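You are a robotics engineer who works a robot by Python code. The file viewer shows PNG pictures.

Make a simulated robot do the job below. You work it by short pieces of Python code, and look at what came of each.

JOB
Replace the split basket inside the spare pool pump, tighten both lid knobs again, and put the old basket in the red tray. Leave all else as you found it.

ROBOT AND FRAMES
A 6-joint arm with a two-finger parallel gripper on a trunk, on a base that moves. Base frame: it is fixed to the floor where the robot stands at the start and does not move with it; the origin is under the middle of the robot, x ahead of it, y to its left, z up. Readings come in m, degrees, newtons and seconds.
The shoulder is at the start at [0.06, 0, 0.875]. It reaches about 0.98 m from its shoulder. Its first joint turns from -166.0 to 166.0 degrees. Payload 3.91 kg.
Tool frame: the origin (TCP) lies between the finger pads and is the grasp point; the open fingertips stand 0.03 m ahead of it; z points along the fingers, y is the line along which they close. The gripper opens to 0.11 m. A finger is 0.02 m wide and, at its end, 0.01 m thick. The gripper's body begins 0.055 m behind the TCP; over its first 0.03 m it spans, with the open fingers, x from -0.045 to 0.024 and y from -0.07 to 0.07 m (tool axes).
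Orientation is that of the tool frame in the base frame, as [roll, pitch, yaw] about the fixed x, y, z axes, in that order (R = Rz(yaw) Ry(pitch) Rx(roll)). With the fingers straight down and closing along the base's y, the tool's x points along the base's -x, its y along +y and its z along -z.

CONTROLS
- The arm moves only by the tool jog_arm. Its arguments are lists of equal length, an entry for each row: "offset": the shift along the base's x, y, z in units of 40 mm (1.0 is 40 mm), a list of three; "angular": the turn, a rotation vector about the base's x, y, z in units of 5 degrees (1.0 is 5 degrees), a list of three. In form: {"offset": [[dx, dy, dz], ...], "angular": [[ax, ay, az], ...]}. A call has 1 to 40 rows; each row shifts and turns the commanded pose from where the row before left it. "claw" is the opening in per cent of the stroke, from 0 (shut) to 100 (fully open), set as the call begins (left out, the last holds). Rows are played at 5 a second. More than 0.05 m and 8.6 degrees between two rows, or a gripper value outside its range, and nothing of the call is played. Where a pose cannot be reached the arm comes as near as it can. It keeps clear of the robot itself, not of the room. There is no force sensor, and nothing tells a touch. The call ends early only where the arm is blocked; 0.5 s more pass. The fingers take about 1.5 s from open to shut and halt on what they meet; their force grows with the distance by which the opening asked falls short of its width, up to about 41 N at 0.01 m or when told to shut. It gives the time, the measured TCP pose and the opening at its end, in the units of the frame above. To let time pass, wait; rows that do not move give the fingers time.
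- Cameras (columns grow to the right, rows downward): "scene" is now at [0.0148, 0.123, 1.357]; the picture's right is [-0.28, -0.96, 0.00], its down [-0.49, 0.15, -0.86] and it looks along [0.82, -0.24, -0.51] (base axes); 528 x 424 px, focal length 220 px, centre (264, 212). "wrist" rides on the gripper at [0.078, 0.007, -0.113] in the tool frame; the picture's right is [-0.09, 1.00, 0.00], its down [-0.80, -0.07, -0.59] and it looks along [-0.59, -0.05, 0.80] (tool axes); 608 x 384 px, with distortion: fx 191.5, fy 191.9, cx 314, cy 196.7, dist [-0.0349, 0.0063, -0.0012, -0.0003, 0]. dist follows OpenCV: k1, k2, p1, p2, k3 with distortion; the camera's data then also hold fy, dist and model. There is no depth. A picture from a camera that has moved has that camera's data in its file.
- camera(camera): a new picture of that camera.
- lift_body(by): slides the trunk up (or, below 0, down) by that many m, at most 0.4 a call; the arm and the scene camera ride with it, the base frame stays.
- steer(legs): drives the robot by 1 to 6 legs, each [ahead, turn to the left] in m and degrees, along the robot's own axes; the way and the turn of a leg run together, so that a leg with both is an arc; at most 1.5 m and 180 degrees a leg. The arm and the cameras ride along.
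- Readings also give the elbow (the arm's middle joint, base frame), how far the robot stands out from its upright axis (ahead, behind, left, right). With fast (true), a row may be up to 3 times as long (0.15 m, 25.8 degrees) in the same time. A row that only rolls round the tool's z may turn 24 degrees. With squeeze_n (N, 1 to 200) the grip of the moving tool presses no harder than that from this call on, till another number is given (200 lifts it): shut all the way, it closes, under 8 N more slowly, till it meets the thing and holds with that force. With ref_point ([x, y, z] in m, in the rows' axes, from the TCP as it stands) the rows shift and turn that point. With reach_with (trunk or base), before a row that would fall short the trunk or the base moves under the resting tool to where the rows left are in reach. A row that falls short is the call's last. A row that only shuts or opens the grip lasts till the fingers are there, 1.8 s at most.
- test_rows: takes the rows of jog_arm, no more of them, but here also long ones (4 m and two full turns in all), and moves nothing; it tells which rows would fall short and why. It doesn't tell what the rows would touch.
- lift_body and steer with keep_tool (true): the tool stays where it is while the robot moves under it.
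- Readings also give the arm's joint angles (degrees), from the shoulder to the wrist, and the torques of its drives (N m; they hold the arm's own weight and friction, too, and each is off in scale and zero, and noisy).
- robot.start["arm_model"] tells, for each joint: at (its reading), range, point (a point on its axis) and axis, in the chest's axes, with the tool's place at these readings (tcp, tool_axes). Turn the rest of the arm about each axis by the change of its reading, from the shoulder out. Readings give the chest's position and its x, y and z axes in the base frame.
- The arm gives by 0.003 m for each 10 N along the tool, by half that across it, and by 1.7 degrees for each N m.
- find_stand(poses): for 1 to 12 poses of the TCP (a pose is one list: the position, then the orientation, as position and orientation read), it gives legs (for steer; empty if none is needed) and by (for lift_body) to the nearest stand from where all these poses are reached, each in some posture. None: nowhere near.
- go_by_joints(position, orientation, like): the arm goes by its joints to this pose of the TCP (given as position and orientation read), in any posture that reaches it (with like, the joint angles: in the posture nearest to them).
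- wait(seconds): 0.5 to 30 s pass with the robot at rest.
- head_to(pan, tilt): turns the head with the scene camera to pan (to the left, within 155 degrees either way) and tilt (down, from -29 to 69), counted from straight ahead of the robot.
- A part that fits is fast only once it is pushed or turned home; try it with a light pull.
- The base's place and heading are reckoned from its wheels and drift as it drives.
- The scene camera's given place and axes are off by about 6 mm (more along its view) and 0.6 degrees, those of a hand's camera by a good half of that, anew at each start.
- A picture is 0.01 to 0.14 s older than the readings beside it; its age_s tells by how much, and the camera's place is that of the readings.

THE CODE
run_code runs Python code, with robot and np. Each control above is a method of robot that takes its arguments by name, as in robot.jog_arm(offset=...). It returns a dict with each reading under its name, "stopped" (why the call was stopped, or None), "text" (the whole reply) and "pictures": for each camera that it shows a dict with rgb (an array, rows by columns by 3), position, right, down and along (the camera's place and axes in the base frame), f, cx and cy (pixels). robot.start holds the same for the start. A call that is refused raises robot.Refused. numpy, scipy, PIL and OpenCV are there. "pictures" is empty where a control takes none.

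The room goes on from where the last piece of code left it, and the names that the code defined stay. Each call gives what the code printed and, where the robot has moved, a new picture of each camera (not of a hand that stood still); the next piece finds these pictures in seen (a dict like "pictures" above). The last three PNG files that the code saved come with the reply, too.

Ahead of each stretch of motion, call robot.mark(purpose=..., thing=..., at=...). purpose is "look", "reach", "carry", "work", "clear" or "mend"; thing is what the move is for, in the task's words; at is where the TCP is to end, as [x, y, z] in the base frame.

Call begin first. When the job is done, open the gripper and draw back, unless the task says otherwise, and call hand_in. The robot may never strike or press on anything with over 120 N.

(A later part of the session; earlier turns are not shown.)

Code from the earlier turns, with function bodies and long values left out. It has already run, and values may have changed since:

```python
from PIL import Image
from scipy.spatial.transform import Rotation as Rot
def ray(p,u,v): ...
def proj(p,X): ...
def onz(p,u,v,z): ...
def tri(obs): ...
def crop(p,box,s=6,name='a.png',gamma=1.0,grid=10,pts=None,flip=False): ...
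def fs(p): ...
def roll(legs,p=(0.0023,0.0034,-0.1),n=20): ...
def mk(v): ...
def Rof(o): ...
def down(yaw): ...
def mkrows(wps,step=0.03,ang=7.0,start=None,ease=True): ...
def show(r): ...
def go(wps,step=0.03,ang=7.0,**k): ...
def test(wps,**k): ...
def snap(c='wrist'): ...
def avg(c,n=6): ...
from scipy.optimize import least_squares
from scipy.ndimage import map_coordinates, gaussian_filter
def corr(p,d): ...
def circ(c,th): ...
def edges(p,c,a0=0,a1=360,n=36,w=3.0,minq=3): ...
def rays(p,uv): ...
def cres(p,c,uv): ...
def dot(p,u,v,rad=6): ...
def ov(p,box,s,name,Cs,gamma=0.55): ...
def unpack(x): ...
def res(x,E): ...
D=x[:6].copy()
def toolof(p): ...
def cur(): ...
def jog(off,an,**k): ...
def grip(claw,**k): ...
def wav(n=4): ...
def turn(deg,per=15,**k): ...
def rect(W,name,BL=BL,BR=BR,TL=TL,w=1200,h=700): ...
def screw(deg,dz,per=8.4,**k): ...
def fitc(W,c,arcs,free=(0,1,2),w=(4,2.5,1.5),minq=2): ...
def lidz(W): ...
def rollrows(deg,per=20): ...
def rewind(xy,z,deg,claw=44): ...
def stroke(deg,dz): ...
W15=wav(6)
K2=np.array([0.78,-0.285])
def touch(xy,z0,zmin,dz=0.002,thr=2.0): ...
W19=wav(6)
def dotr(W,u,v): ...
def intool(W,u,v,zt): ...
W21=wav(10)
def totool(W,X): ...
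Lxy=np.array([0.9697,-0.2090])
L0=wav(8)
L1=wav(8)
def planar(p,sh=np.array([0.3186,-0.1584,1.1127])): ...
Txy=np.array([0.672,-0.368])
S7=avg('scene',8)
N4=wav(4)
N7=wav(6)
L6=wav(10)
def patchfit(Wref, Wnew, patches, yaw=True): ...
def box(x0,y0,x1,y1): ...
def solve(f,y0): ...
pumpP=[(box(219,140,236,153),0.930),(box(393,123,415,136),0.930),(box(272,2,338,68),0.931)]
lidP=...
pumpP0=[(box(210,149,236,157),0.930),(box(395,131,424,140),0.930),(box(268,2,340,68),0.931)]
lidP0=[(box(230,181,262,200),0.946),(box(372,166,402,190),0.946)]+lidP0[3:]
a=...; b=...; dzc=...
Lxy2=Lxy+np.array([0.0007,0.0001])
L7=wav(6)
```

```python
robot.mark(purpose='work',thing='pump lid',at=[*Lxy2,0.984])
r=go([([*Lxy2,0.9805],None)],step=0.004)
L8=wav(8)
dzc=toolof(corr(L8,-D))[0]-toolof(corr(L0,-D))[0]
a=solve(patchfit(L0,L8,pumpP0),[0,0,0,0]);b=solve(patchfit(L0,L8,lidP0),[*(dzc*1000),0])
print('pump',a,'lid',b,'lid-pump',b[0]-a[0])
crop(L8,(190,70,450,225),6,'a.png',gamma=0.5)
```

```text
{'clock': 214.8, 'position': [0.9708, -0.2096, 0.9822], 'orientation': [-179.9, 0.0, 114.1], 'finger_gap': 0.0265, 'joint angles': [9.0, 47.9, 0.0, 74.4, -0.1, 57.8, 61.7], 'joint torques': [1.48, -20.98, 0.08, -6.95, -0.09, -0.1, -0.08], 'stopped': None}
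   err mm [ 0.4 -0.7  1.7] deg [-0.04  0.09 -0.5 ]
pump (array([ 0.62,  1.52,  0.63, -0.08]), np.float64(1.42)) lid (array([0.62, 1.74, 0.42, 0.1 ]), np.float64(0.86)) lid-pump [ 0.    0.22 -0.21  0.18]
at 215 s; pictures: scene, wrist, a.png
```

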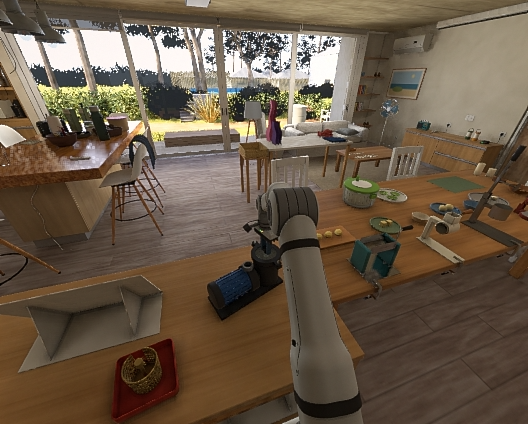

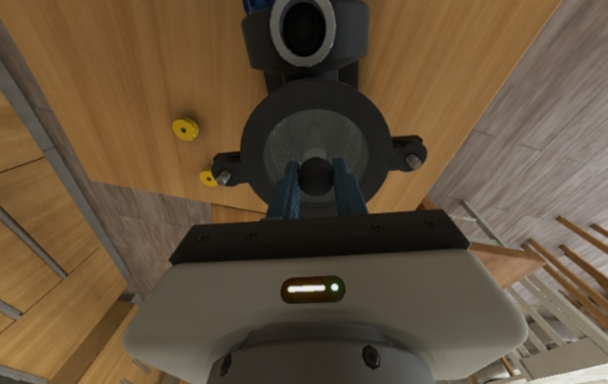

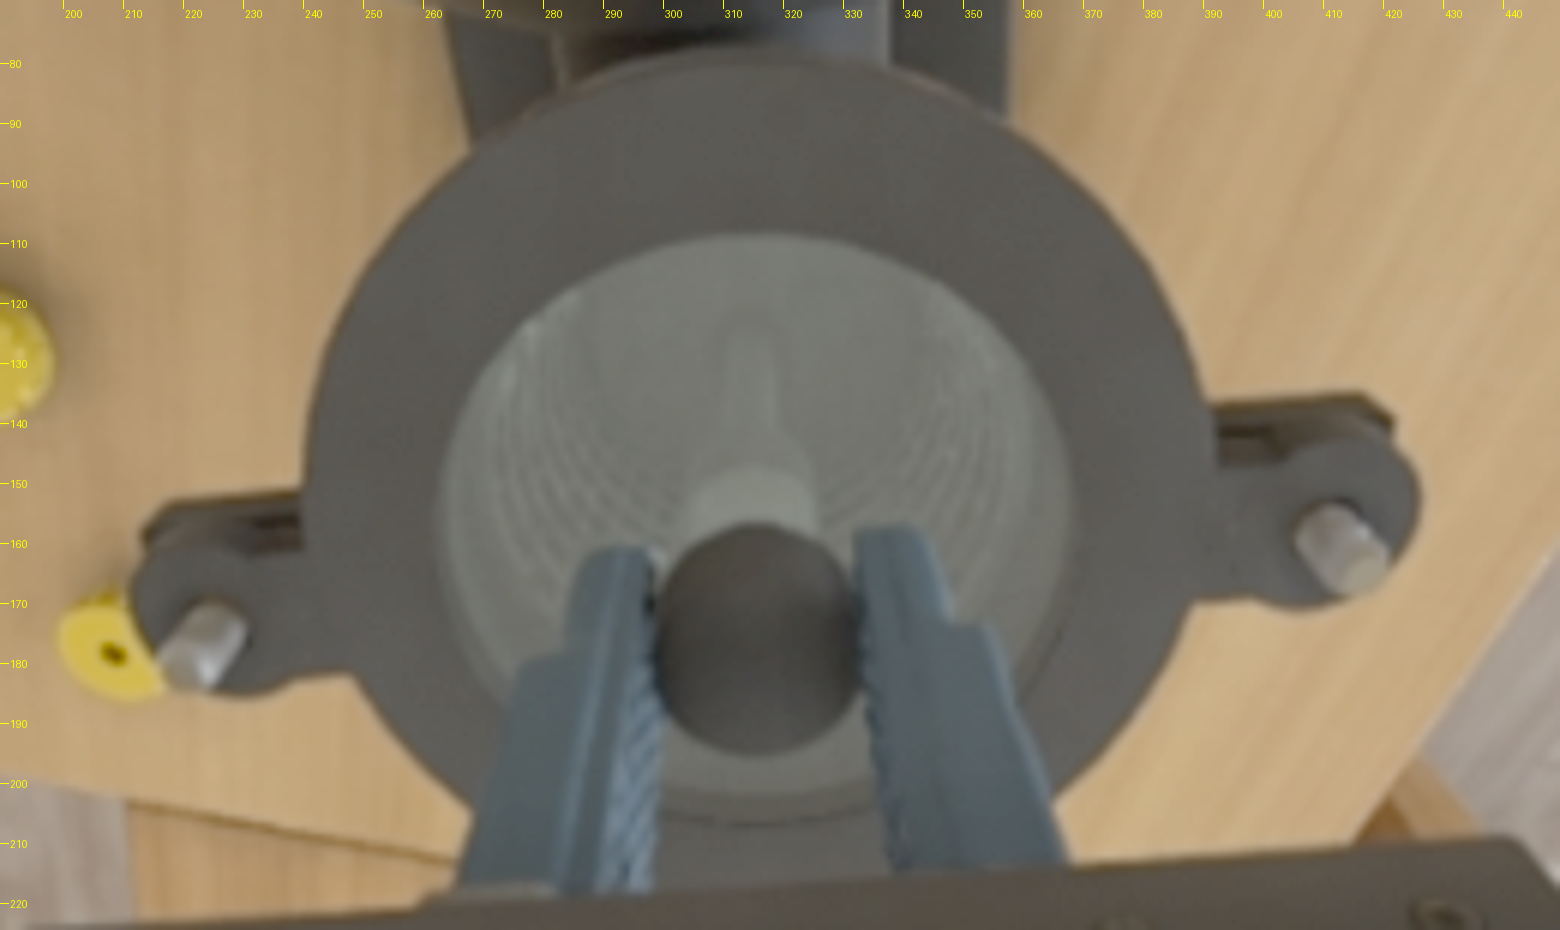

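```python
r=go([([*Lxy2,0.984],None)])
robot.mark(purpose='clear',thing='pump lid',at=[*Lxy2,1.02])
r=grip(48)
robot.mark(purpose='reach',thing='far lid knob',at=[*K2,0.815])
r=go([([*Lxy2,1.015],None,0.018),([0.88,-0.245,1.025],down(-35)),([0.80,-0.28,0.97],down(0)),([*K2,0.88],down(20)),([*K2,0.8148],down(20),0.016)],ang=8)
M1=wav(6);u=dot(M1,316,183,8);print(u,intool(M1,*u,0.0105))
crop(M1,(240,110,390,230),6,'a.png',gamma=0.7)
```

```text
{'clock': 215.3, 'position': [0.97, -0.2093, 0.9824], 'orientation': [-179.9, -0.1, 114.1], 'finger_gap': 0.0265, 'joint angles': [9.1, 47.7, 0.0, 74.8, -0.1, 57.6, 61.7], 'joint torques': [0.04, -23.78, -0.02, -8.69, -0.01, 0.15, 0.01], 'stopped': None}
   err mm [-0.4 -0.4 -1.6] deg [ 0.05  0.13 -0.5 ]
{'clock': 216.1, 'position': [0.9706, -0.2095, 0.984], 'orientation': [-179.9, -0.1, 114.1], 'finger_gap': 0.0527, 'joint angles': [9.1, 47.7, 0.0, 74.6, -0.1, 57.8, 61.6], 'joint torques': [0.04, -23.05, 0.03, -8.49, 0.08, 0.04, -0.01], 'stopped': None}
   err mm [ 0.2 -0.6  0. ] deg [ 0.05  0.13 -0.5 ]
{'clock': 220.6, 'position': [0.7803, -0.285, 0.8153], 'orientation': [-179.8, -0.1, -160.6], 'finger_gap': 0.0527, 'joint angles': [19.9, 47.4, 0.0, 113.1, -0.6, 19.4, -34.0], 'joint torques': [-0.21, -19.07, 0.15, -4.63, 0.06, 0.09, -0.01], 'stopped': None}
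   err mm [0.3 0.  0.5] deg [-0.22  0.03 -0.6 ]
(np.float64(315.5843538592468), np.float64(182.71757756718165)) [-0.0007 -0.      0.0105]
at 221 s; pictures: scene, wrist, a.png
```

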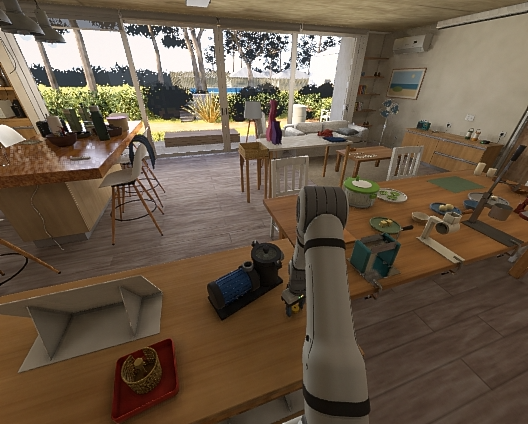

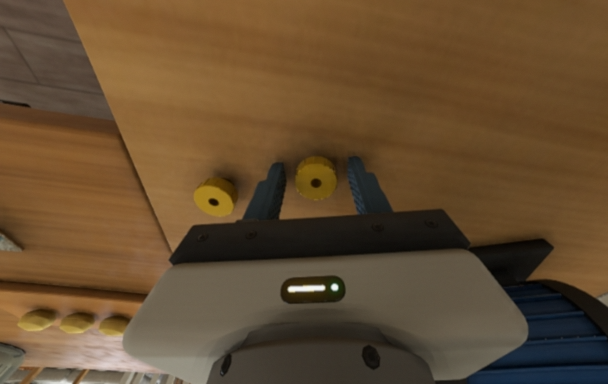

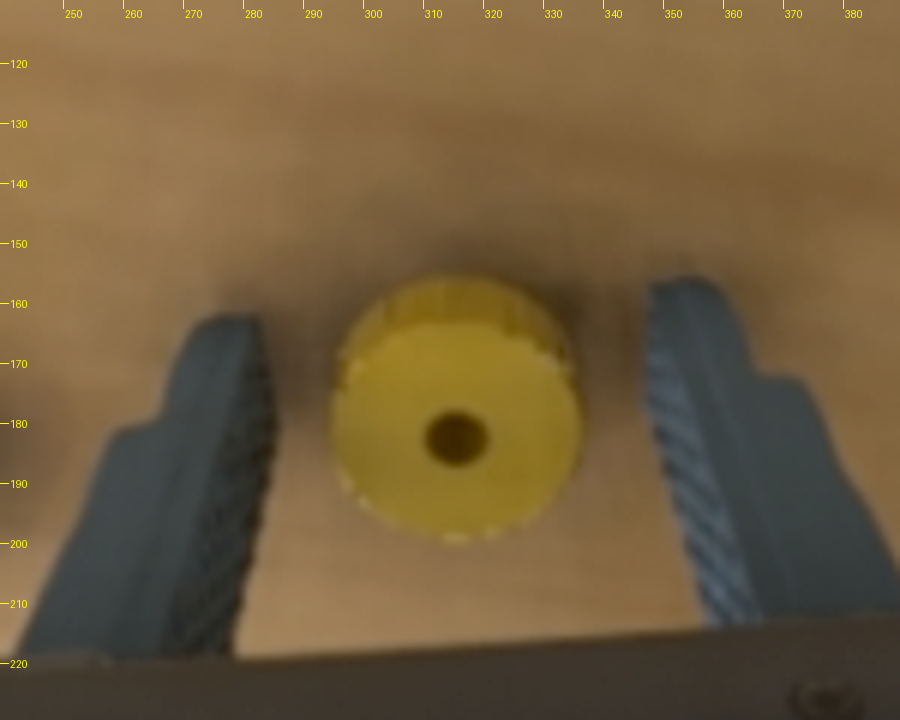

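```python
r=grip(0)
Bc=np.array([1.0450,-0.1752])
robot.mark(purpose='carry',thing='far lid knob',at=[*Bc,0.992])
r=go([([*K2,0.90],None),([0.79,-0.285,0.975],down(35)),([0.87,-0.27,1.035],down(75)),([0.99,-0.21,1.045],down(135)),([*Bc,1.03],down(167)),([*Bc,1.02],None,0.008)],step=0.03,ang=8)
M2=wav(10);u=dot(M2,316,183,8);print(u,intool(M2,*u,0.0105))
for nm,W in(('ref',W21),('now',M2)):
    e=fitc(W,[1.0447,-0.1755,0.946,0.012],[(-75,60)],free=(0,1,3),minq=1,w=(2.5,1.5,1));print(nm,e,totool(W,e[0][:3]))
ov(M2,(270,115,360,205),12,'a.png',[e[0]],gamma=0.5);crop(W21,(270,115,360,205),12,'b.png',gamma=0.5)
```

```text
{'clock': 221.3, 'position': [0.7821, -0.2851, 0.8137], 'orientation': [-179.8, -0.1, -160.7], 'finger_gap': 0.0321, 'joint angles': [19.8, 47.6, 0.0, 113.0, -0.6, 19.5, -34.0], 'joint torques': [-0.18, -19.2, 0.09, -4.35, 0.06, 0.08, 0.0], 'stopped': None}
   err mm [ 2.1 -0.1 -1.1] deg [-0.22  0.03 -0.7 ]
{'clock': 226.9, 'position': [1.0442, -0.1748, 1.0182], 'orientation': [-179.9, 0.0, -13.5], 'finger_gap': 0.0317, 'joint angles': [5.9, 58.2, 0.0, 48.0, 0.1, 73.7, -167.7], 'joint torques': [-0.18, -25.47, 0.02, -8.78, 0.06, -0.04, 0.02], 'stopped': None}
   err mm [-0.8  0.4 -1.8] deg [ 0.1  -0.02 -0.5 ]
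(np.float64(315.80923036146174), np.float64(182.32445416293942)) [-0.0003  0.0002  0.0105]
ref (array([ 1.0438, -0.1746,  0.946 ,  0.0143]), 22, np.float64(0.14)) [-0.00336663 -0.00060992  0.07718992]
now (array([ 1.0431, -0.1752,  0.946 ,  0.0139]), 22, np.float64(0.19)) [-0.00218004  0.00046599  0.07417235]
at 227 s; pictures: scene, wrist, a.png, b.png
```

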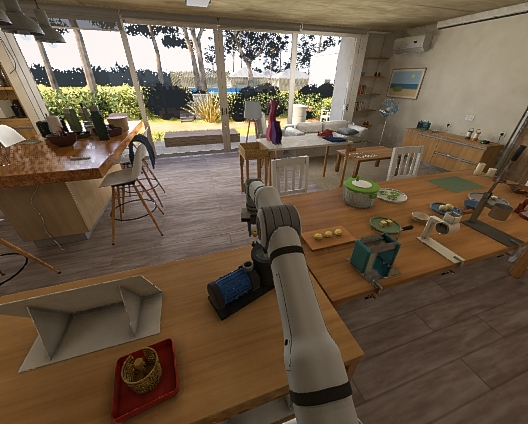

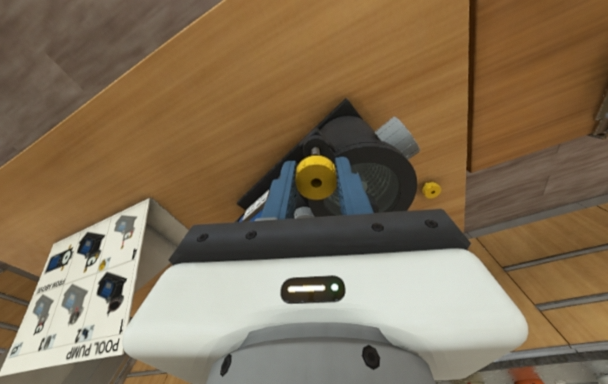

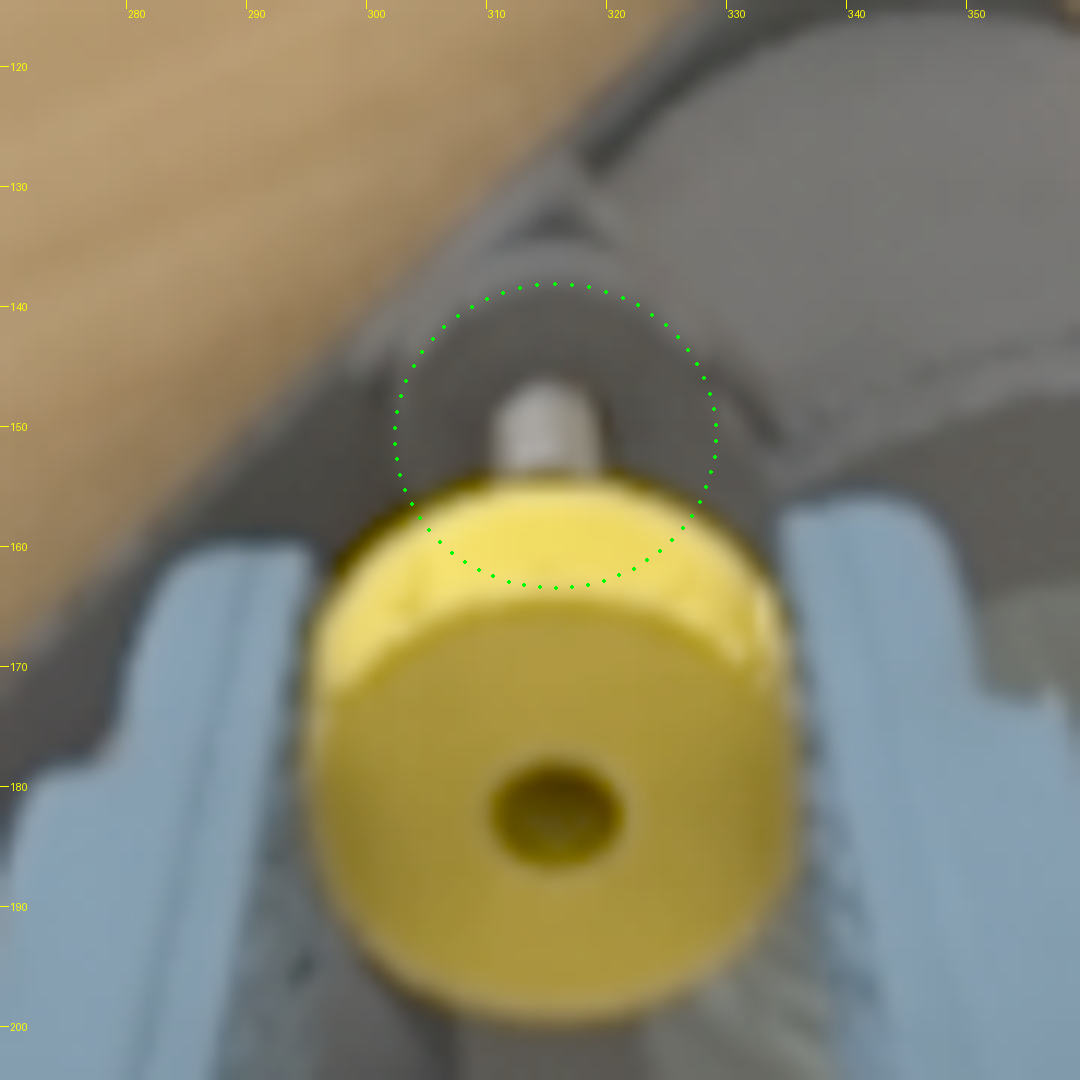

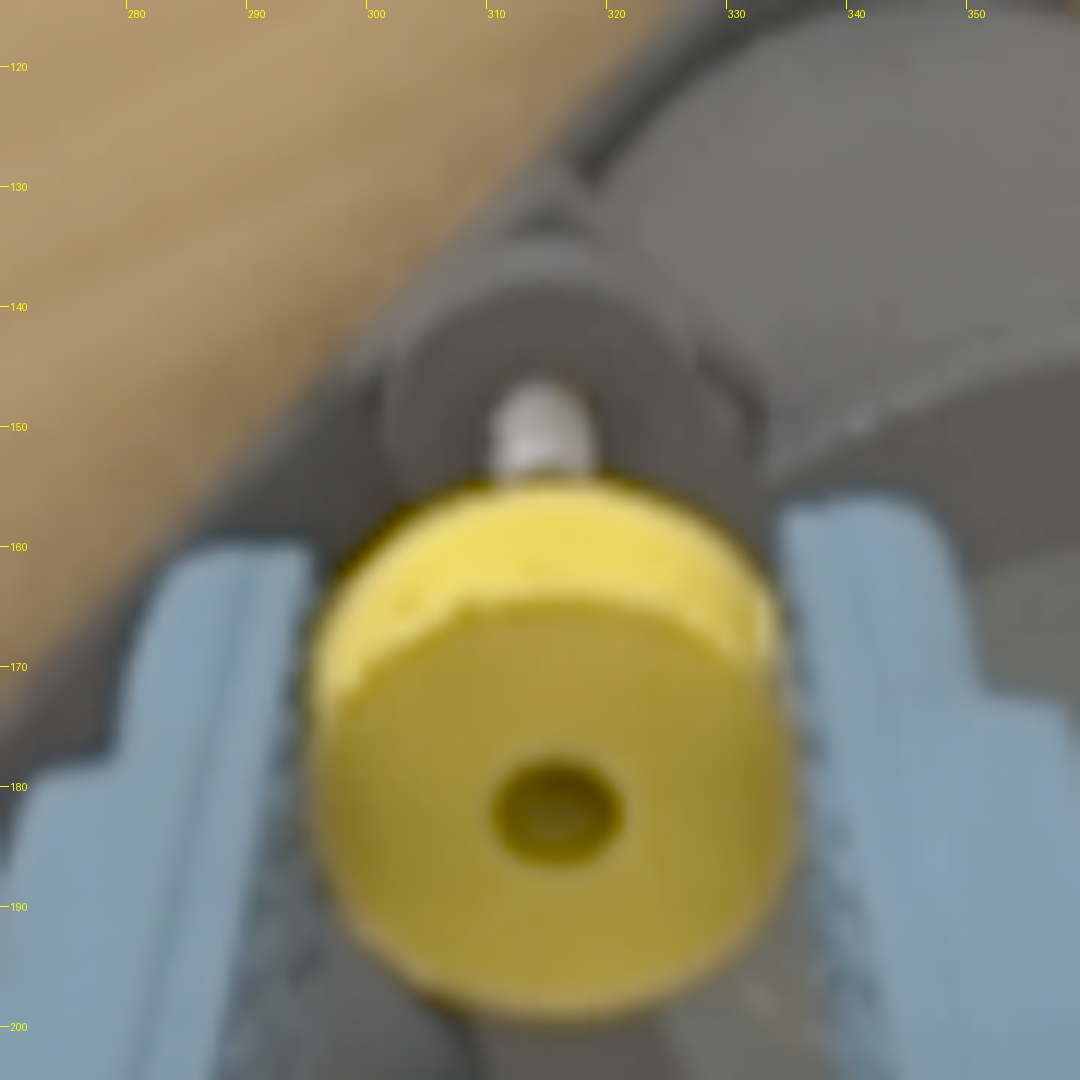

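```python
for nm,W,u,v in (('A ref',W15,315.7,147.5),('B ref',W21,314.4,145.9),('B now',M2,314.9,146.0)):
    t=toolof(corr(W,-D))[0]; print(nm,t.round(4),[intool(W,u,v,t[2]-z) for z in (0.946,0.948)])
# camera height relative to the lid, from the lid's far edge and the pot
for W in (W21,M2):
    c=fitc(W,[0.9705,-0.2092,0.946,0.0652],[(-20,5),(215,330)],free=(0,1,2),minq=1);print(c,totool(W,c[0][:3]+np.array([0.0737,0.0338,0])))
```

```text
A ref [ 0.8983 -0.2433  1.0192] [array([0.0024, 0.0007, 0.0732]), array([0.0032, 0.0008, 0.0712])]
B ref [ 1.0472 -0.1762  1.0232] [array([ 0.0026, -0.0006,  0.0772]), array([ 0.0034, -0.0005,  0.0752])]
B now [ 1.0453 -0.1755  1.0202] [array([0.0037, 0.    , 0.0742]), array([0.0044, 0.0001, 0.0722])]
(array([ 0.9695, -0.2096,  0.9442,  0.0652]), 22, np.float64(0.09)) [-0.00360727  0.00070729  0.07899188]
(array([ 0.9681, -0.2106,  0.944 ,  0.0652]), 22, np.float64(0.24)) [-0.00306687  0.00233211  0.07616763]
at 227 s; pictures: none, as the robot has not moved
```

```python
Bc=np.array([1.0450,-0.1753])
r=go([([*Bc,1.002],None,0.007),([*Bc,0.9945],None,0.003)])
M3=wav(4);print(dot(M3,316,183,8),toolof(corr(M3,-D))[0])
if r['joint torques'][1]<-24.8:
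    r=go([([*Bc,0.9885],None)],step=0.003)
    M3=wav(4);print(dot(M3,316,183,8),toolof(corr(M3,-D))[0])
crop(M3,(270,115,360,205),10,'a.png',gamma=0.5)
```

```text
{'clock': 228.8, 'position': [1.0462, -0.1747, 0.9933], 'orientation': [-179.9, 0.0, -13.6], 'finger_gap': 0.0317, 'joint angles': [6.0, 59.6, 0.0, 49.4, 0.1, 71.0, -167.7], 'joint torques': [0.35, -26.66, 0.0, -8.84, 0.08, -0.05, -0.04], 'stopped': None}
   err mm [ 1.2  0.6 -1.2] deg [ 0.1  -0.02 -0.6 ]
(np.float64(315.7213463713165), np.float64(182.27732322224443)) [ 1.04453635 -0.17677445  0.99371024]
{'clock': 229.9, 'position': [1.0456, -0.1736, 0.989], 'orientation': [-179.9, 0.0, -13.6], 'finger_gap': 0.0317, 'joint angles': [5.9, 59.9, 0.0, 49.7, 0.1, 70.4, -167.7], 'joint torques': [1.16, -26.04, 0.13, -8.93, -0.15, -0.06, -0.04], 'stopped': None}
   err mm [0.6 1.7 0.5] deg [ 0.1  -0.02 -0.6 ]
(np.float64(315.85558740147667), np.float64(182.32410666998973)) [ 1.04482307 -0.17501905  0.98919907]
at 230 s; pictures: scene, wrist, a.png
```

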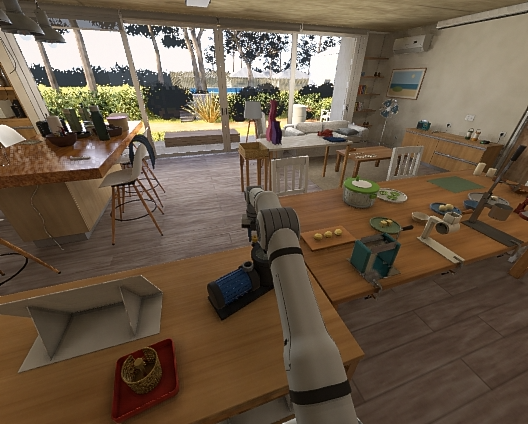

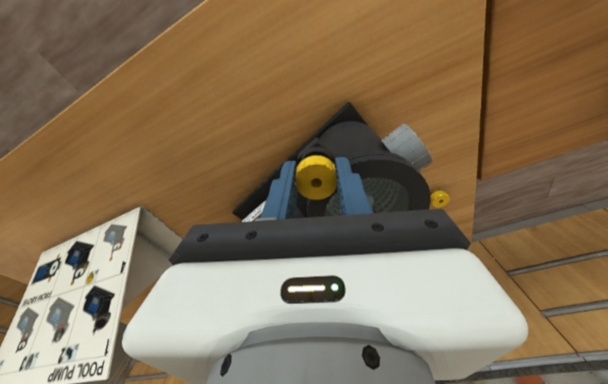

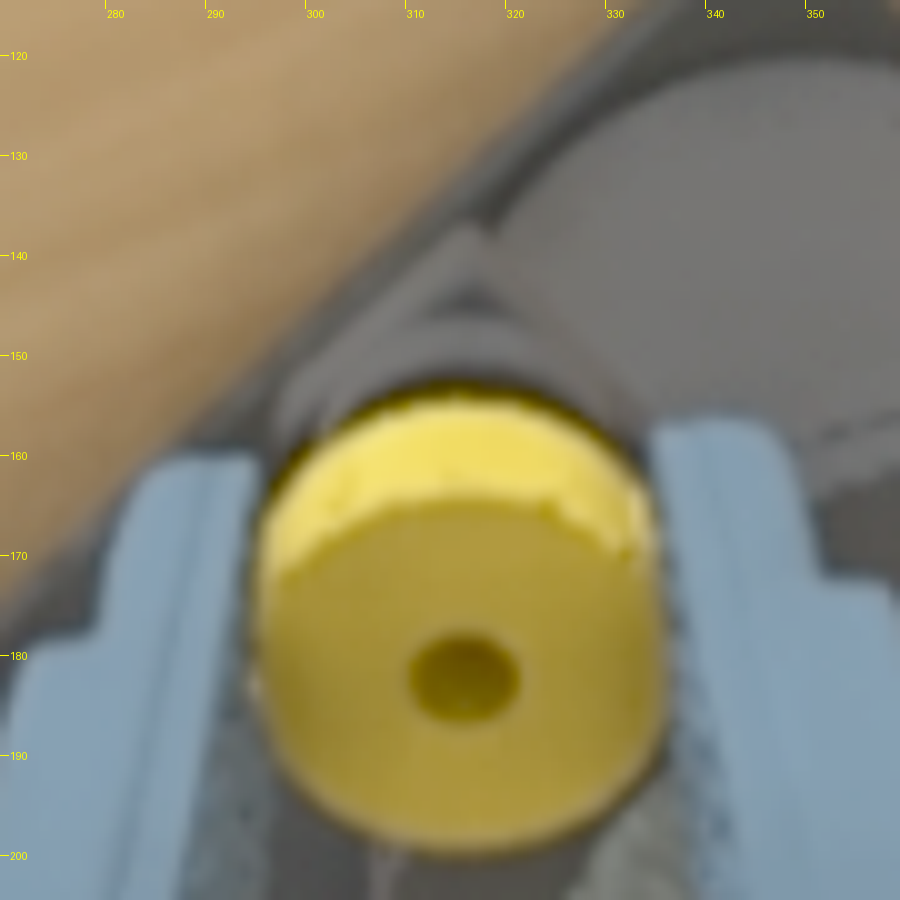

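```python
Bc=np.array([1.0450,-0.1750])
robot.mark(purpose='work',thing='far lid knob',at=[*Bc,0.986])
p,R=cur()
o,a=rollrows(-328,15)
r=jog([((np.array([*Bc,0.9862])-p)/0.04).tolist()]+o,[[0,0,-6/5]]+a)
M4=wav(4);print(dot(M4,316,183,8),toolof(corr(M4,-D))[0])
r=go([([*Bc,0.9935],None)],step=0.004)
M5=wav(4);print(dot(M5,316,183,8),toolof(corr(M5,-D))[0])
```

```text
{'clock': 235.1, 'position': [1.0443, -0.1748, 0.9866], 'orientation': [-179.9, -0.1, 12.1], 'finger_gap': 0.0317, 'joint angles': [5.9, 60.0, 0.0, 49.6, 0.2, 70.4, 166.5], 'joint torques': [0.04, -24.36, -0.07, -7.53, 0.02, -0.1, 0.0], 'stopped': None}
   err mm [-0.7  0.2  0.4] deg [ 0.12 -0.08 -0.9 ]
(np.float64(316.1424667516853), np.float64(182.27712151575884)) [ 1.04538398 -0.17455402  0.98840724]
{'clock': 235.7, 'position': [1.0444, -0.1748, 0.9867], 'orientation': [-179.8, 0.0, 12.1], 'finger_gap': 0.0317, 'joint angles': [6.0, 59.7, 0.0, 50.0, 0.2, 70.3, 166.4], 'joint torques': [1.72, -34.05, 0.01, -13.11, -0.45, -0.01, -0.03], 'stopped': None}
   err mm [-0.6  0.2 -6.8] deg [ 0.2   0.04 -0.9 ]
(np.float64(316.2902540646585), np.float64(182.22838397703487)) [ 1.04543008 -0.17449527  0.98841783]
at 236 s; pictures: scene, wrist
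```

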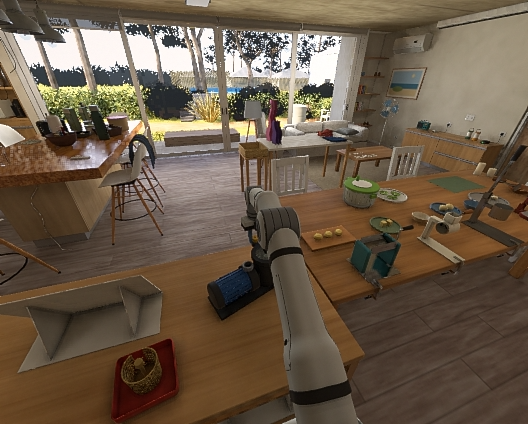

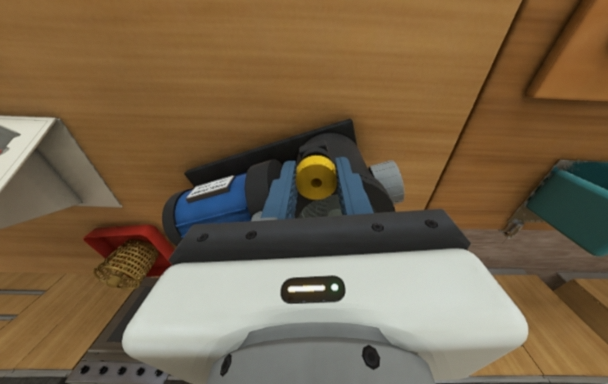

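```python
pB=[(box(185,140,300,172),0.79),(box(335,112,362,150),0.79),(box(372,158,408,200),0.90),(box(160,176,250,215),0.89),(box(296,144,332,152),0.93)]
def rise(Wref,W,P,xy):
    y=solve(patchfit(Wref,W,P),[0,0,0,0])
    Wq=dict(W); Wq['position']=W['position']-y[0][:3]/1000
    out=[]
    for w in (Wref,Wq):
        u=dot(w,316,183,8); t=toolof(corr(w,-D))[0]; out.append((t.round(4),np.round(u,2)))
    return y,out,((out[1][0]-out[0][0])*1000).round(1)
print(rise(W19,M4,pB,Bc))
crop(W19,(150,100,420,225),5,'a.png',gamma=0.6);crop(M4,(150,100,420,225),5,'b.png',gamma=0.6)
```

```text
((array([ 0.64,  0.78,  1.72, -0.24]), np.float64(5.83)), [(array([ 1.0455, -0.1752,  0.9845]), array([315.67, 182.08])), (array([ 1.0447, -0.1753,  0.9867]), array([316.14, 182.28]))], array([-0.8, -0.1,  2.2]))
at 236 s; pictures: a.png, b.png
```

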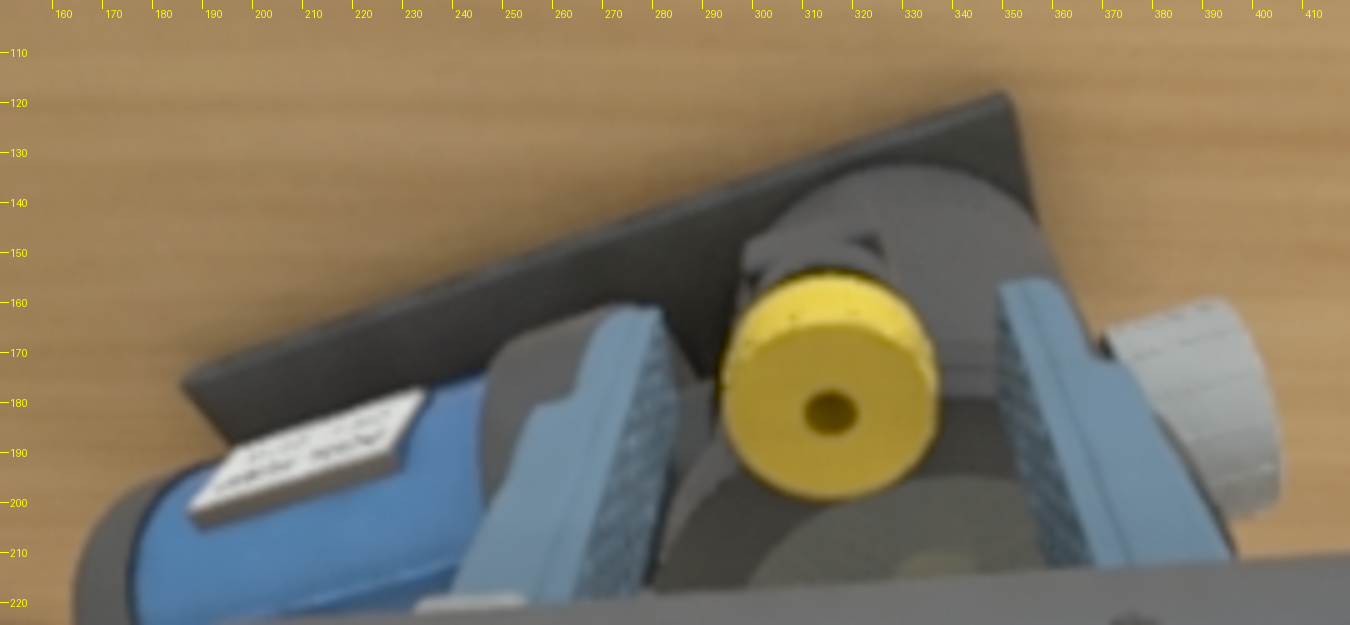

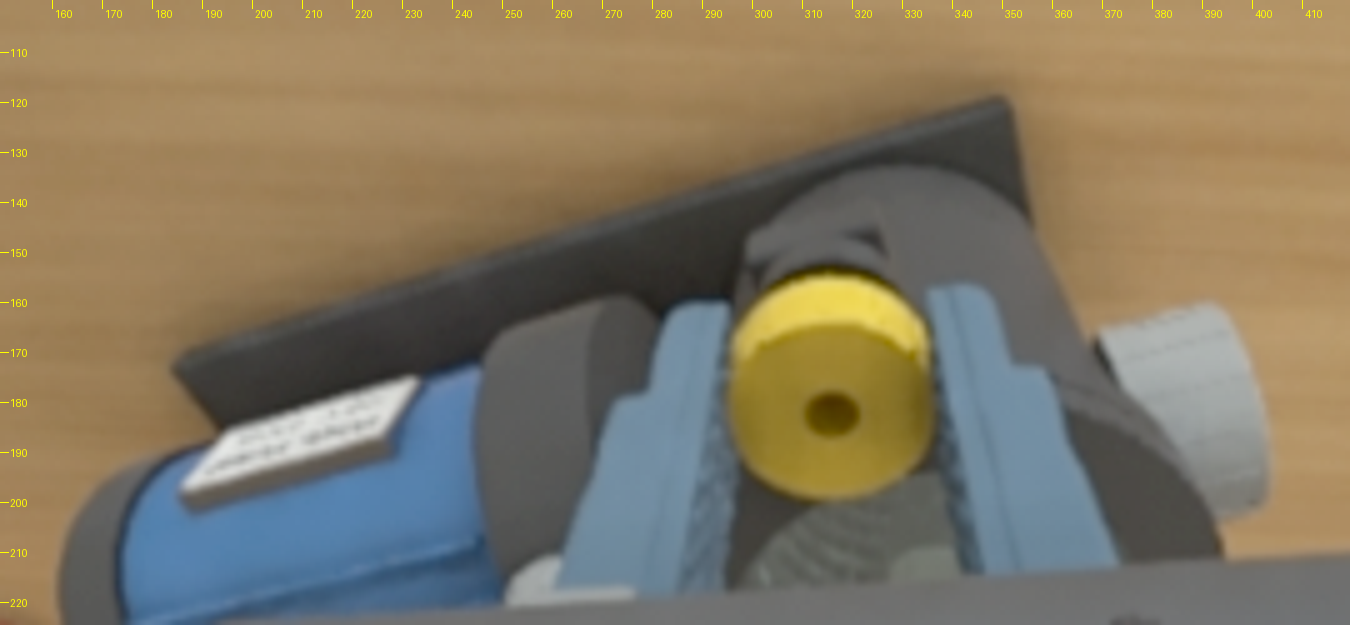

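```python
def stroke_in(deg,dz,sq=15):
    r=grip(0,squeeze_n=sq)
    s=np.sign(deg)*8
    o,a=rollrows(deg-s,19)
    return jog([[0,0,dz/0.04]]+o,[[0,0,s/5]]+a)
zk=0.9888; total=334
for i in range(4):
    if i==0: rewind(Bc,zk,334)
    else:
        grip(44); jog(*rollrows(334,22))
    r=stroke_in(-334,-0.00116); total+=334
    W=wav(4); print('>>>',total,rise(W19,W,pB,Bc))
    if abs(r['joint torques'][6])>0.14 or r['stopped']: print('seated');break
```

```text
{'clock': 236.2, 'position': [1.0443, -0.1748, 0.9866], 'orientation': [-179.8, 0.0, 12.3], 'finger_gap': 0.0317, 'joint angles': [6.0, 59.9, 0.0, 49.8, 0.2, 70.3, 166.3], 'joint torques': [2.04, -28.48, -0.03, -11.09, -0.55, -0.28, 0.02], 'stopped': None}
   err mm [-0.7  0.2 -2.2] deg [ 0.2   0.04 -0.7 ]
{'clock': 237.0, 'position': [1.0456, -0.1756, 0.9885], 'orientation': [-179.8, 0.0, 12.3], 'finger_gap': 0.0484, 'joint angles': [6.0, 59.9, 0.0, 49.5, 0.2, 70.6, 166.3], 'joint torques': [-0.3, -25.68, 0.08, -9.0, 0.11, 0.02, -0.05], 'stopped': None}
   err mm [ 0.6 -0.6 -0.3] deg [ 0.2   0.04 -0.7 ]
{'clock': 241.0, 'position': [1.0444, -0.1741, 0.988], 'orientation': [-179.5, 0.0, -13.4], 'finger_gap': 0.0484, 'joint angles': [6.0, 59.8, 0.0, 49.7, 0.4, 70.4, -168.1], 'joint torques': [-0.72, -26.28, 0.08, -8.73, 0.0, -0.04, 0.05], 'stopped': None}
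   err mm [-0.6  0.9 -0.8] deg [ 0.49 -0.11 -0.4 ]
{'clock': 243.3, 'position': [1.0446, -0.1741, 0.9877], 'orientation': [-179.8, 0.1, -13.8], 'finger_gap': 0.0301, 'joint angles': [6.0, 60.0, 0.0, 49.3, 0.3, 70.7, -167.8], 'joint torques': [-0.2, -25.83, 0.14, -8.9, 0.15, -0.21, 0.01], 'stopped': None}
   err mm [-0.4  0.9 -1.1] deg [ 0.22  0.05 -0.8 ]
{'clock': 247.7, 'position': [1.045, -0.1745, 0.9873], 'orientation': [-179.6, 0.0, 12.3], 'finger_gap': 0.03, 'joint angles': [6.0, 60.1, 0.0, 49.4, 0.4, 70.6, 166.2], 'joint torques': [1.92, -25.64, -0.05, -8.47, -0.46, -0.02, 0.05], 'stopped': None}
   err mm [ 0.   0.5 -0.3] deg [ 0.39  0.09 -0.7 ]
>>> 668 ((array([ 0.9 , -0.24,  1.31, -0.  ]), np.float64(5.73)), [(array([ 1.0455, -0.1752,  0.9845]), array([315.67, 182.08])), (array([ 1.045 , -0.1752,  0.9868]), array([316.12, 181.82]))], array([-0.5,  0. ,  2.3]))
{'clock': 248.2, 'position': [1.0442, -0.1749, 0.987], 'orientation': [-179.6, 0.0, 12.7], 'finger_gap': 0.0479, 'joint angles': [6.1, 60.1, 0.0, 49.4, 0.4, 70.6, 165.8], 'joint torques': [-0.24, -25.78, 0.0, -9.37, 0.1, 0.08, -0.05], 'stopped': None}
   err mm [-0.8  0.1 -0.6] deg [ 0.39  0.09 -0.3 ]
{'clock': 252.0, 'position': [1.0465, -0.174, 0.986], 'orientation': [-179.8, 0.2, -13.2], 'finger_gap': 0.0479, 'joint angles': [6.0, 60.2, 0.0, 49.3, 0.2, 70.6, -168.3], 'joint torques': [0.18, -25.76, -0.08, -9.1, 0.06, 0.06, 0.04], 'stopped': None}
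   err mm [ 1.5  1.  -1.6] deg [ 0.24  0.15 -0.2 ]
{'clock': 254.1, 'position': [1.0456, -0.1745, 0.986], 'orientation': [-180.0, 0.0, -13.5], 'finger_gap': 0.0322, 'joint angles': [5.9, 60.0, 0.0, 49.8, 0.2, 70.2, -167.8], 'joint torques': [-0.21, -27.04, 0.18, -10.39, 0.06, -0.14, 0.01], 'stopped': None}
   err mm [ 0.6  0.5 -1.6] deg [ 0.   0.  -0.5]
{'clock': 258.6, 'position': [1.0447, -0.1743, 0.9846], 'orientation': [-179.8, 0.1, 12.4], 'finger_gap': 0.0322, 'joint angles': [5.9, 60.1, 0.0, 49.7, 0.1, 70.3, 166.1], 'joint torques': [0.03, -29.16, -0.1, -11.04, 0.06, -0.48, 0.01], 'stopped': None}
   err mm [-0.3  0.7 -1.9] deg [ 0.17  0.14 -0.6 ]
>>> 1002 ((array([ 1.31,  1.5 , -0.48, -0.05]), np.float64(5.79)), [(array([ 1.0455, -0.1752,  0.9845]), array([315.67, 182.08])), (array([ 1.0444, -0.1753,  0.9845]), array([316.23, 182.18]))], array([-1.1, -0.1,  0. ]))
{'clock': 259.4, 'position': [1.045, -0.1746, 0.9859], 'orientation': [-179.9, 0.1, 12.4], 'finger_gap': 0.048, 'joint angles': [5.9, 60.1, 0.0, 49.4, 0.1, 70.6, 166.2], 'joint torques': [-0.02, -25.69, 0.1, -8.91, 0.08, 0.06, -0.04], 'stopped': None}
   err mm [ 0.   0.4 -0.6] deg [ 0.08  0.12 -0.6 ]
{'clock': 263.2, 'position': [1.0458, -0.1745, 0.9853], 'orientation': [-179.6, 0.1, -13.0], 'finger_gap': 0.048, 'joint angles': [6.1, 60.1, 0.0, 49.5, 0.4, 70.4, -168.6], 'joint torques': [0.09, -26.36, 0.03, -8.7, 0.17, -0.07, 0.03], 'stopped': None}
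   err mm [ 0.8  0.5 -1.2] deg [ 0.41  0.01 -0.  ]
{'clock': 265.1, 'position': [1.0458, -0.1756, 0.9855], 'orientation': [-179.7, 0.2, -13.3], 'finger_gap': 0.0312, 'joint angles': [6.0, 60.1, 0.0, 49.5, 0.4, 70.4, -168.2], 'joint torques': [1.35, -26.41, 0.05, -8.48, -0.24, 0.57, -0.03], 'stopped': None}
   err mm [ 0.8 -0.6 -1. ] deg [ 0.34  0.13 -0.3 ]
{'clock': 269.6, 'position': [1.046, -0.1747, 0.9837], 'orientation': [-179.7, 0.1, 12.3], 'finger_gap': 0.0312, 'joint angles': [6.0, 60.2, 0.0, 49.4, 0.3, 70.5, 166.2], 'joint torques': [0.14, -26.31, 0.07, -8.54, 0.2, 0.59, 0.05], 'stopped': None}
   err mm [ 1.   0.3 -1.6] deg [ 0.27  0.16 -0.7 ]
>>> 1336 ((array([ 0.6 ,  0.87,  1.62, -0.04]), np.float64(5.77)), [(array([ 1.0455, -0.1752,  0.9845]), array([315.67, 182.08])), (array([ 1.0454, -0.1752,  0.9843]), array([316.29, 182.28]))], array([-0.1,  0. , -0.2]))
{'clock': 270.3, 'position': [1.0444, -0.1741, 0.9847], 'orientation': [-179.7, 0.1, 12.7], 'finger_gap': 0.0485, 'joint angles': [6.0, 60.2, 0.0, 49.6, 0.3, 70.5, 165.8], 'joint torques': [0.25, -25.76, 0.04, -9.24, 0.11, -0.06, -0.06], 'stopped': None}
   err mm [-0.6  0.9 -0.6] deg [ 0.27  0.16 -0.3 ]
{'clock': 274.1, 'position': [1.0445, -0.1743, 0.9845], 'orientation': [-179.9, 0.1, -13.2], 'finger_gap': 0.0485, 'joint angles': [5.9, 60.2, 0.0, 49.5, 0.1, 70.4, -168.2], 'joint torques': [-0.24, -25.33, -0.1, -9.27, 0.04, 0.08, -0.03], 'stopped': None}
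   err mm [-0.5  0.7 -0.8] deg [ 0.12  0.07 -0.2 ]
{'clock': 276.8, 'position': [1.0457, -0.1742, 0.9838], 'orientation': [-180.0, 0.1, -13.2], 'finger_gap': 0.0317, 'joint angles': [5.9, 60.2, 0.0, 49.8, 0.1, 70.1, -168.1], 'joint torques': [-0.22, -29.47, 0.15, -10.75, 0.09, -0.33, 0.01], 'stopped': None}
   err mm [ 0.7  0.8 -1.5] deg [ 0.02  0.1  -0.2 ]
{'clock': 281.8, 'position': [1.0453, -0.1743, 0.9841], 'orientation': [-179.9, -0.2, 13.1], 'finger_gap': 0.0314, 'joint angles': [5.9, 59.9, 0.0, 50.2, 0.1, 69.7, 165.6], 'joint torques': [0.34, -25.85, 0.12, -9.05, 0.44, -0.14, 0.09], 'stopped': None}
   err mm [ 0.3  0.7 -0.1] deg [ 0.14 -0.17  0.1 ]
>>> 1670 ((array([0.99, 0.25, 0.63, 0.14]), np.float64(5.86)), [(array([ 1.0455, -0.1752,  0.9845]), array([315.67, 182.08])), (array([ 1.0442, -0.1752,  0.9839]), array([316.09, 181.31]))], array([-1.3,  0. , -0.6]))
at 282 s; pictures: scene, wrist
```

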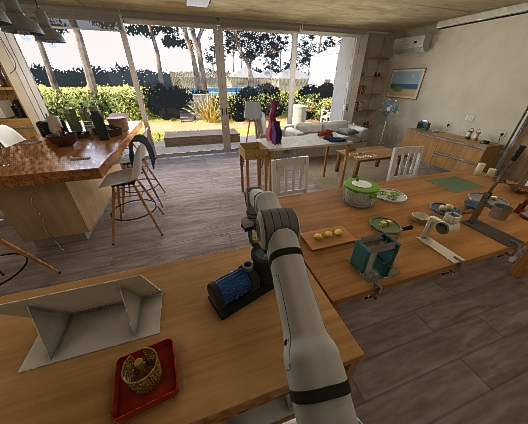

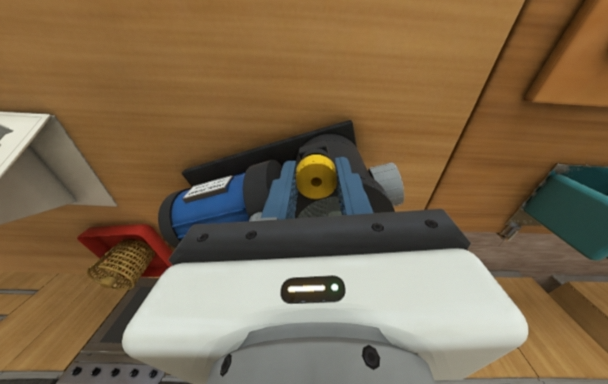

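```python
grip(44); jog(*rollrows(100,22))
r=grip(0,squeeze_n=200)
T0=wav(8)
r=jog([[0,0,0]]*3,[[0,0,-1.0]]*3)
T1=wav(8)
r=jog([[0,0,0]]*3,[[0,0,-1.0]]*3)
T2=wav(8)
def strip(Ws,name,box_=(288,140,344,205),s=8,g=0.8):
    ims=[np.array(Image.fromarray((255*(W['rgb']/255.)**g).astype(np.uint8)).crop(box_).resize(((box_[2]-box_[0])*s,(box_[3]-box_[1])*s),Image.BICUBIC)) for W in Ws]
    Image.fromarray(np.concatenate(ims,1)).save(name)
strip([T0,T1,T2],'a.png',s=9)
```

```text
{'clock': 282.6, 'position': [1.0459, -0.1743, 0.9834], 'orientation': [180.0, -0.2, 12.7], 'finger_gap': 0.0485, 'joint angles': [5.9, 60.1, 0.0, 50.0, 0.1, 69.8, 165.8], 'joint torques': [-0.04, -25.77, 0.06, -9.22, 0.09, 0.02, 0.02], 'stopped': None}
   err mm [ 0.9  0.7 -0.8] deg [ 0.04 -0.19 -0.3 ]
{'clock': 284.4, 'position': [1.0452, -0.1735, 0.9828], 'orientation': [179.9, -0.1, 112.7], 'finger_gap': 0.0485, 'joint angles': [5.9, 60.2, 0.0, 49.8, 0.1, 70.0, 66.0], 'joint torques': [0.08, -25.77, 0.08, -9.19, 0.08, 0.11, -0.07], 'stopped': None}
   err mm [ 0.2  1.5 -1.4] deg [ 0.13 -0.05 -0.3 ]
{'clock': 285.1, 'position': [1.0455, -0.1736, 0.9824], 'orientation': [-180.0, -0.1, 112.9], 'finger_gap': 0.0295, 'joint angles': [5.9, 60.4, 0.0, 49.6, 0.0, 70.1, 65.8], 'joint torques': [-0.26, -25.86, 0.02, -9.48, 0.09, -0.18, 0.04], 'stopped': None}
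   err mm [ 0.5  1.4 -1.8] deg [ 0.09  0.04 -0.1 ]
{'clock': 286.6, 'position': [1.0455, -0.1737, 0.9824], 'orientation': [-179.8, -0.2, 98.7], 'finger_gap': 0.0295, 'joint angles': [6.0, 60.4, 0.0, 49.4, 0.1, 70.4, 79.9], 'joint torques': [0.23, -28.76, 0.26, -10.39, 0.36, -1.23, 0.75], 'stopped': None}
   err mm [ 0.5  1.3 -1.8] deg [0.17 0.23 0.7 ]
{'clock': 287.6, 'position': [1.0454, -0.1736, 0.9825], 'orientation': [-179.6, -0.2, 85.1], 'finger_gap': 0.0299, 'joint angles': [6.0, 60.5, 0.0, 49.3, 0.2, 70.6, 93.5], 'joint torques': [-0.76, -29.12, -0.02, -11.82, 1.09, -0.23, 1.19], 'stopped': None}
   err mm [ 0.4  1.4 -1.7] deg [0.24 0.38 2.1 ]
at 288 s; pictures: scene, wrist, a.png
```

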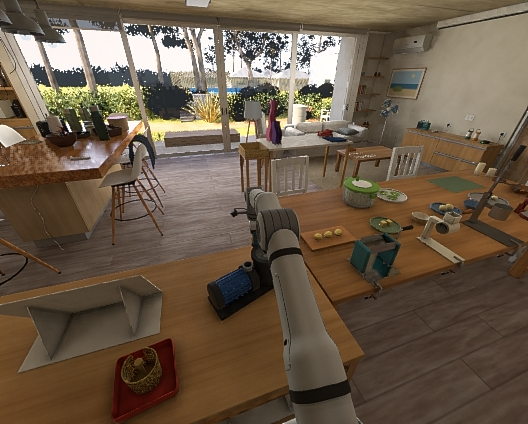

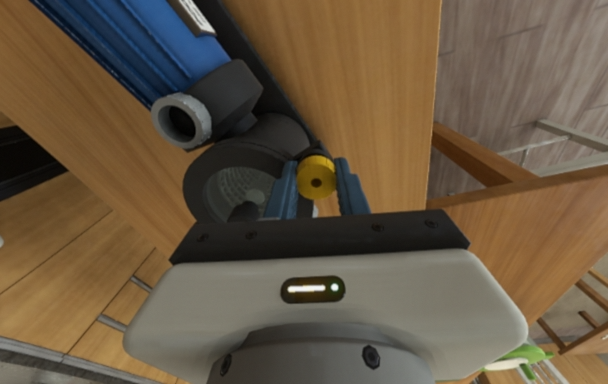

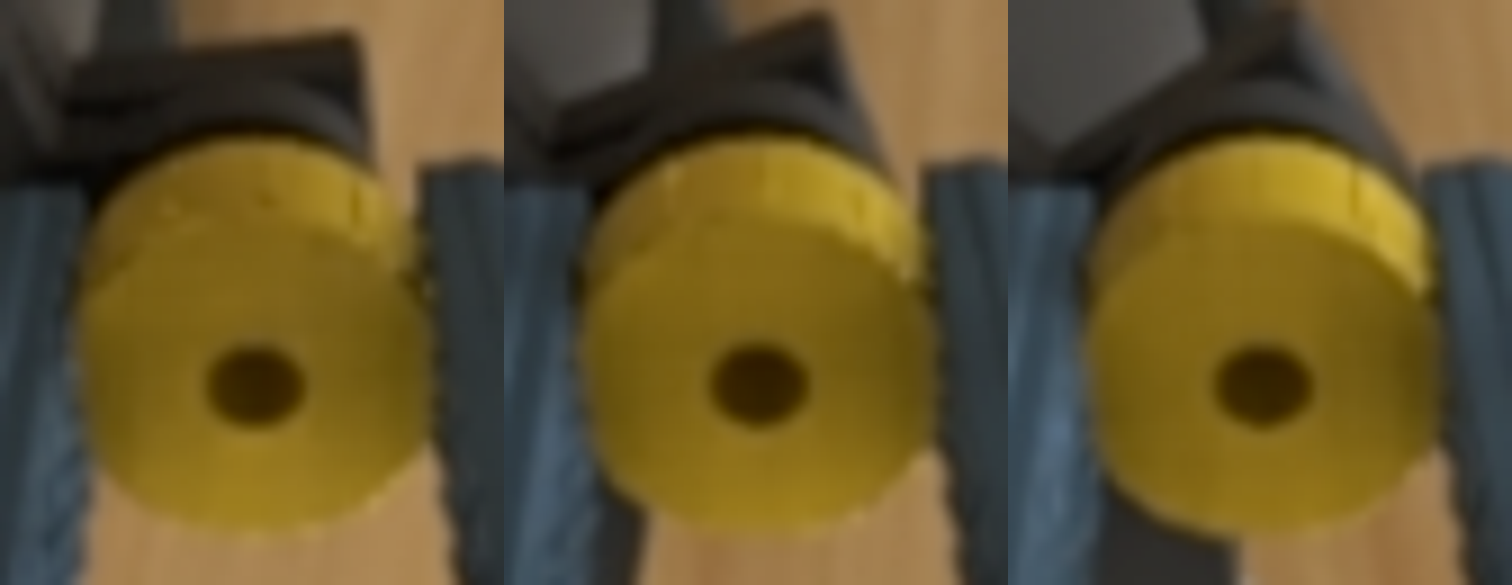

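```python
r=jog([[0,0,0]]*3,[[0,0,-0.8]]*3)
T3=wav(8)
strip([T1,T2,T3],'a.png',s=9)
S9=avg('scene',6)
strip([S7,S9],'b.png',box_=(200,240,290,325),s=8,g=0.6)
```

```text
{'clock': 288.5, 'position': [1.0455, -0.1732, 0.9828], 'orientation': [-179.6, 0.1, 71.8], 'finger_gap': 0.0313, 'joint angles': [5.9, 60.5, 0.0, 49.2, 0.2, 70.7, 106.7], 'joint torques': [1.41, -29.32, 0.12, -11.23, 0.33, -0.26, 0.76], 'stopped': None}
   err mm [ 0.5  1.8 -1.4] deg [0.03 0.41 0.8 ]
at 288 s; pictures: scene, wrist, a.png, b.png
```

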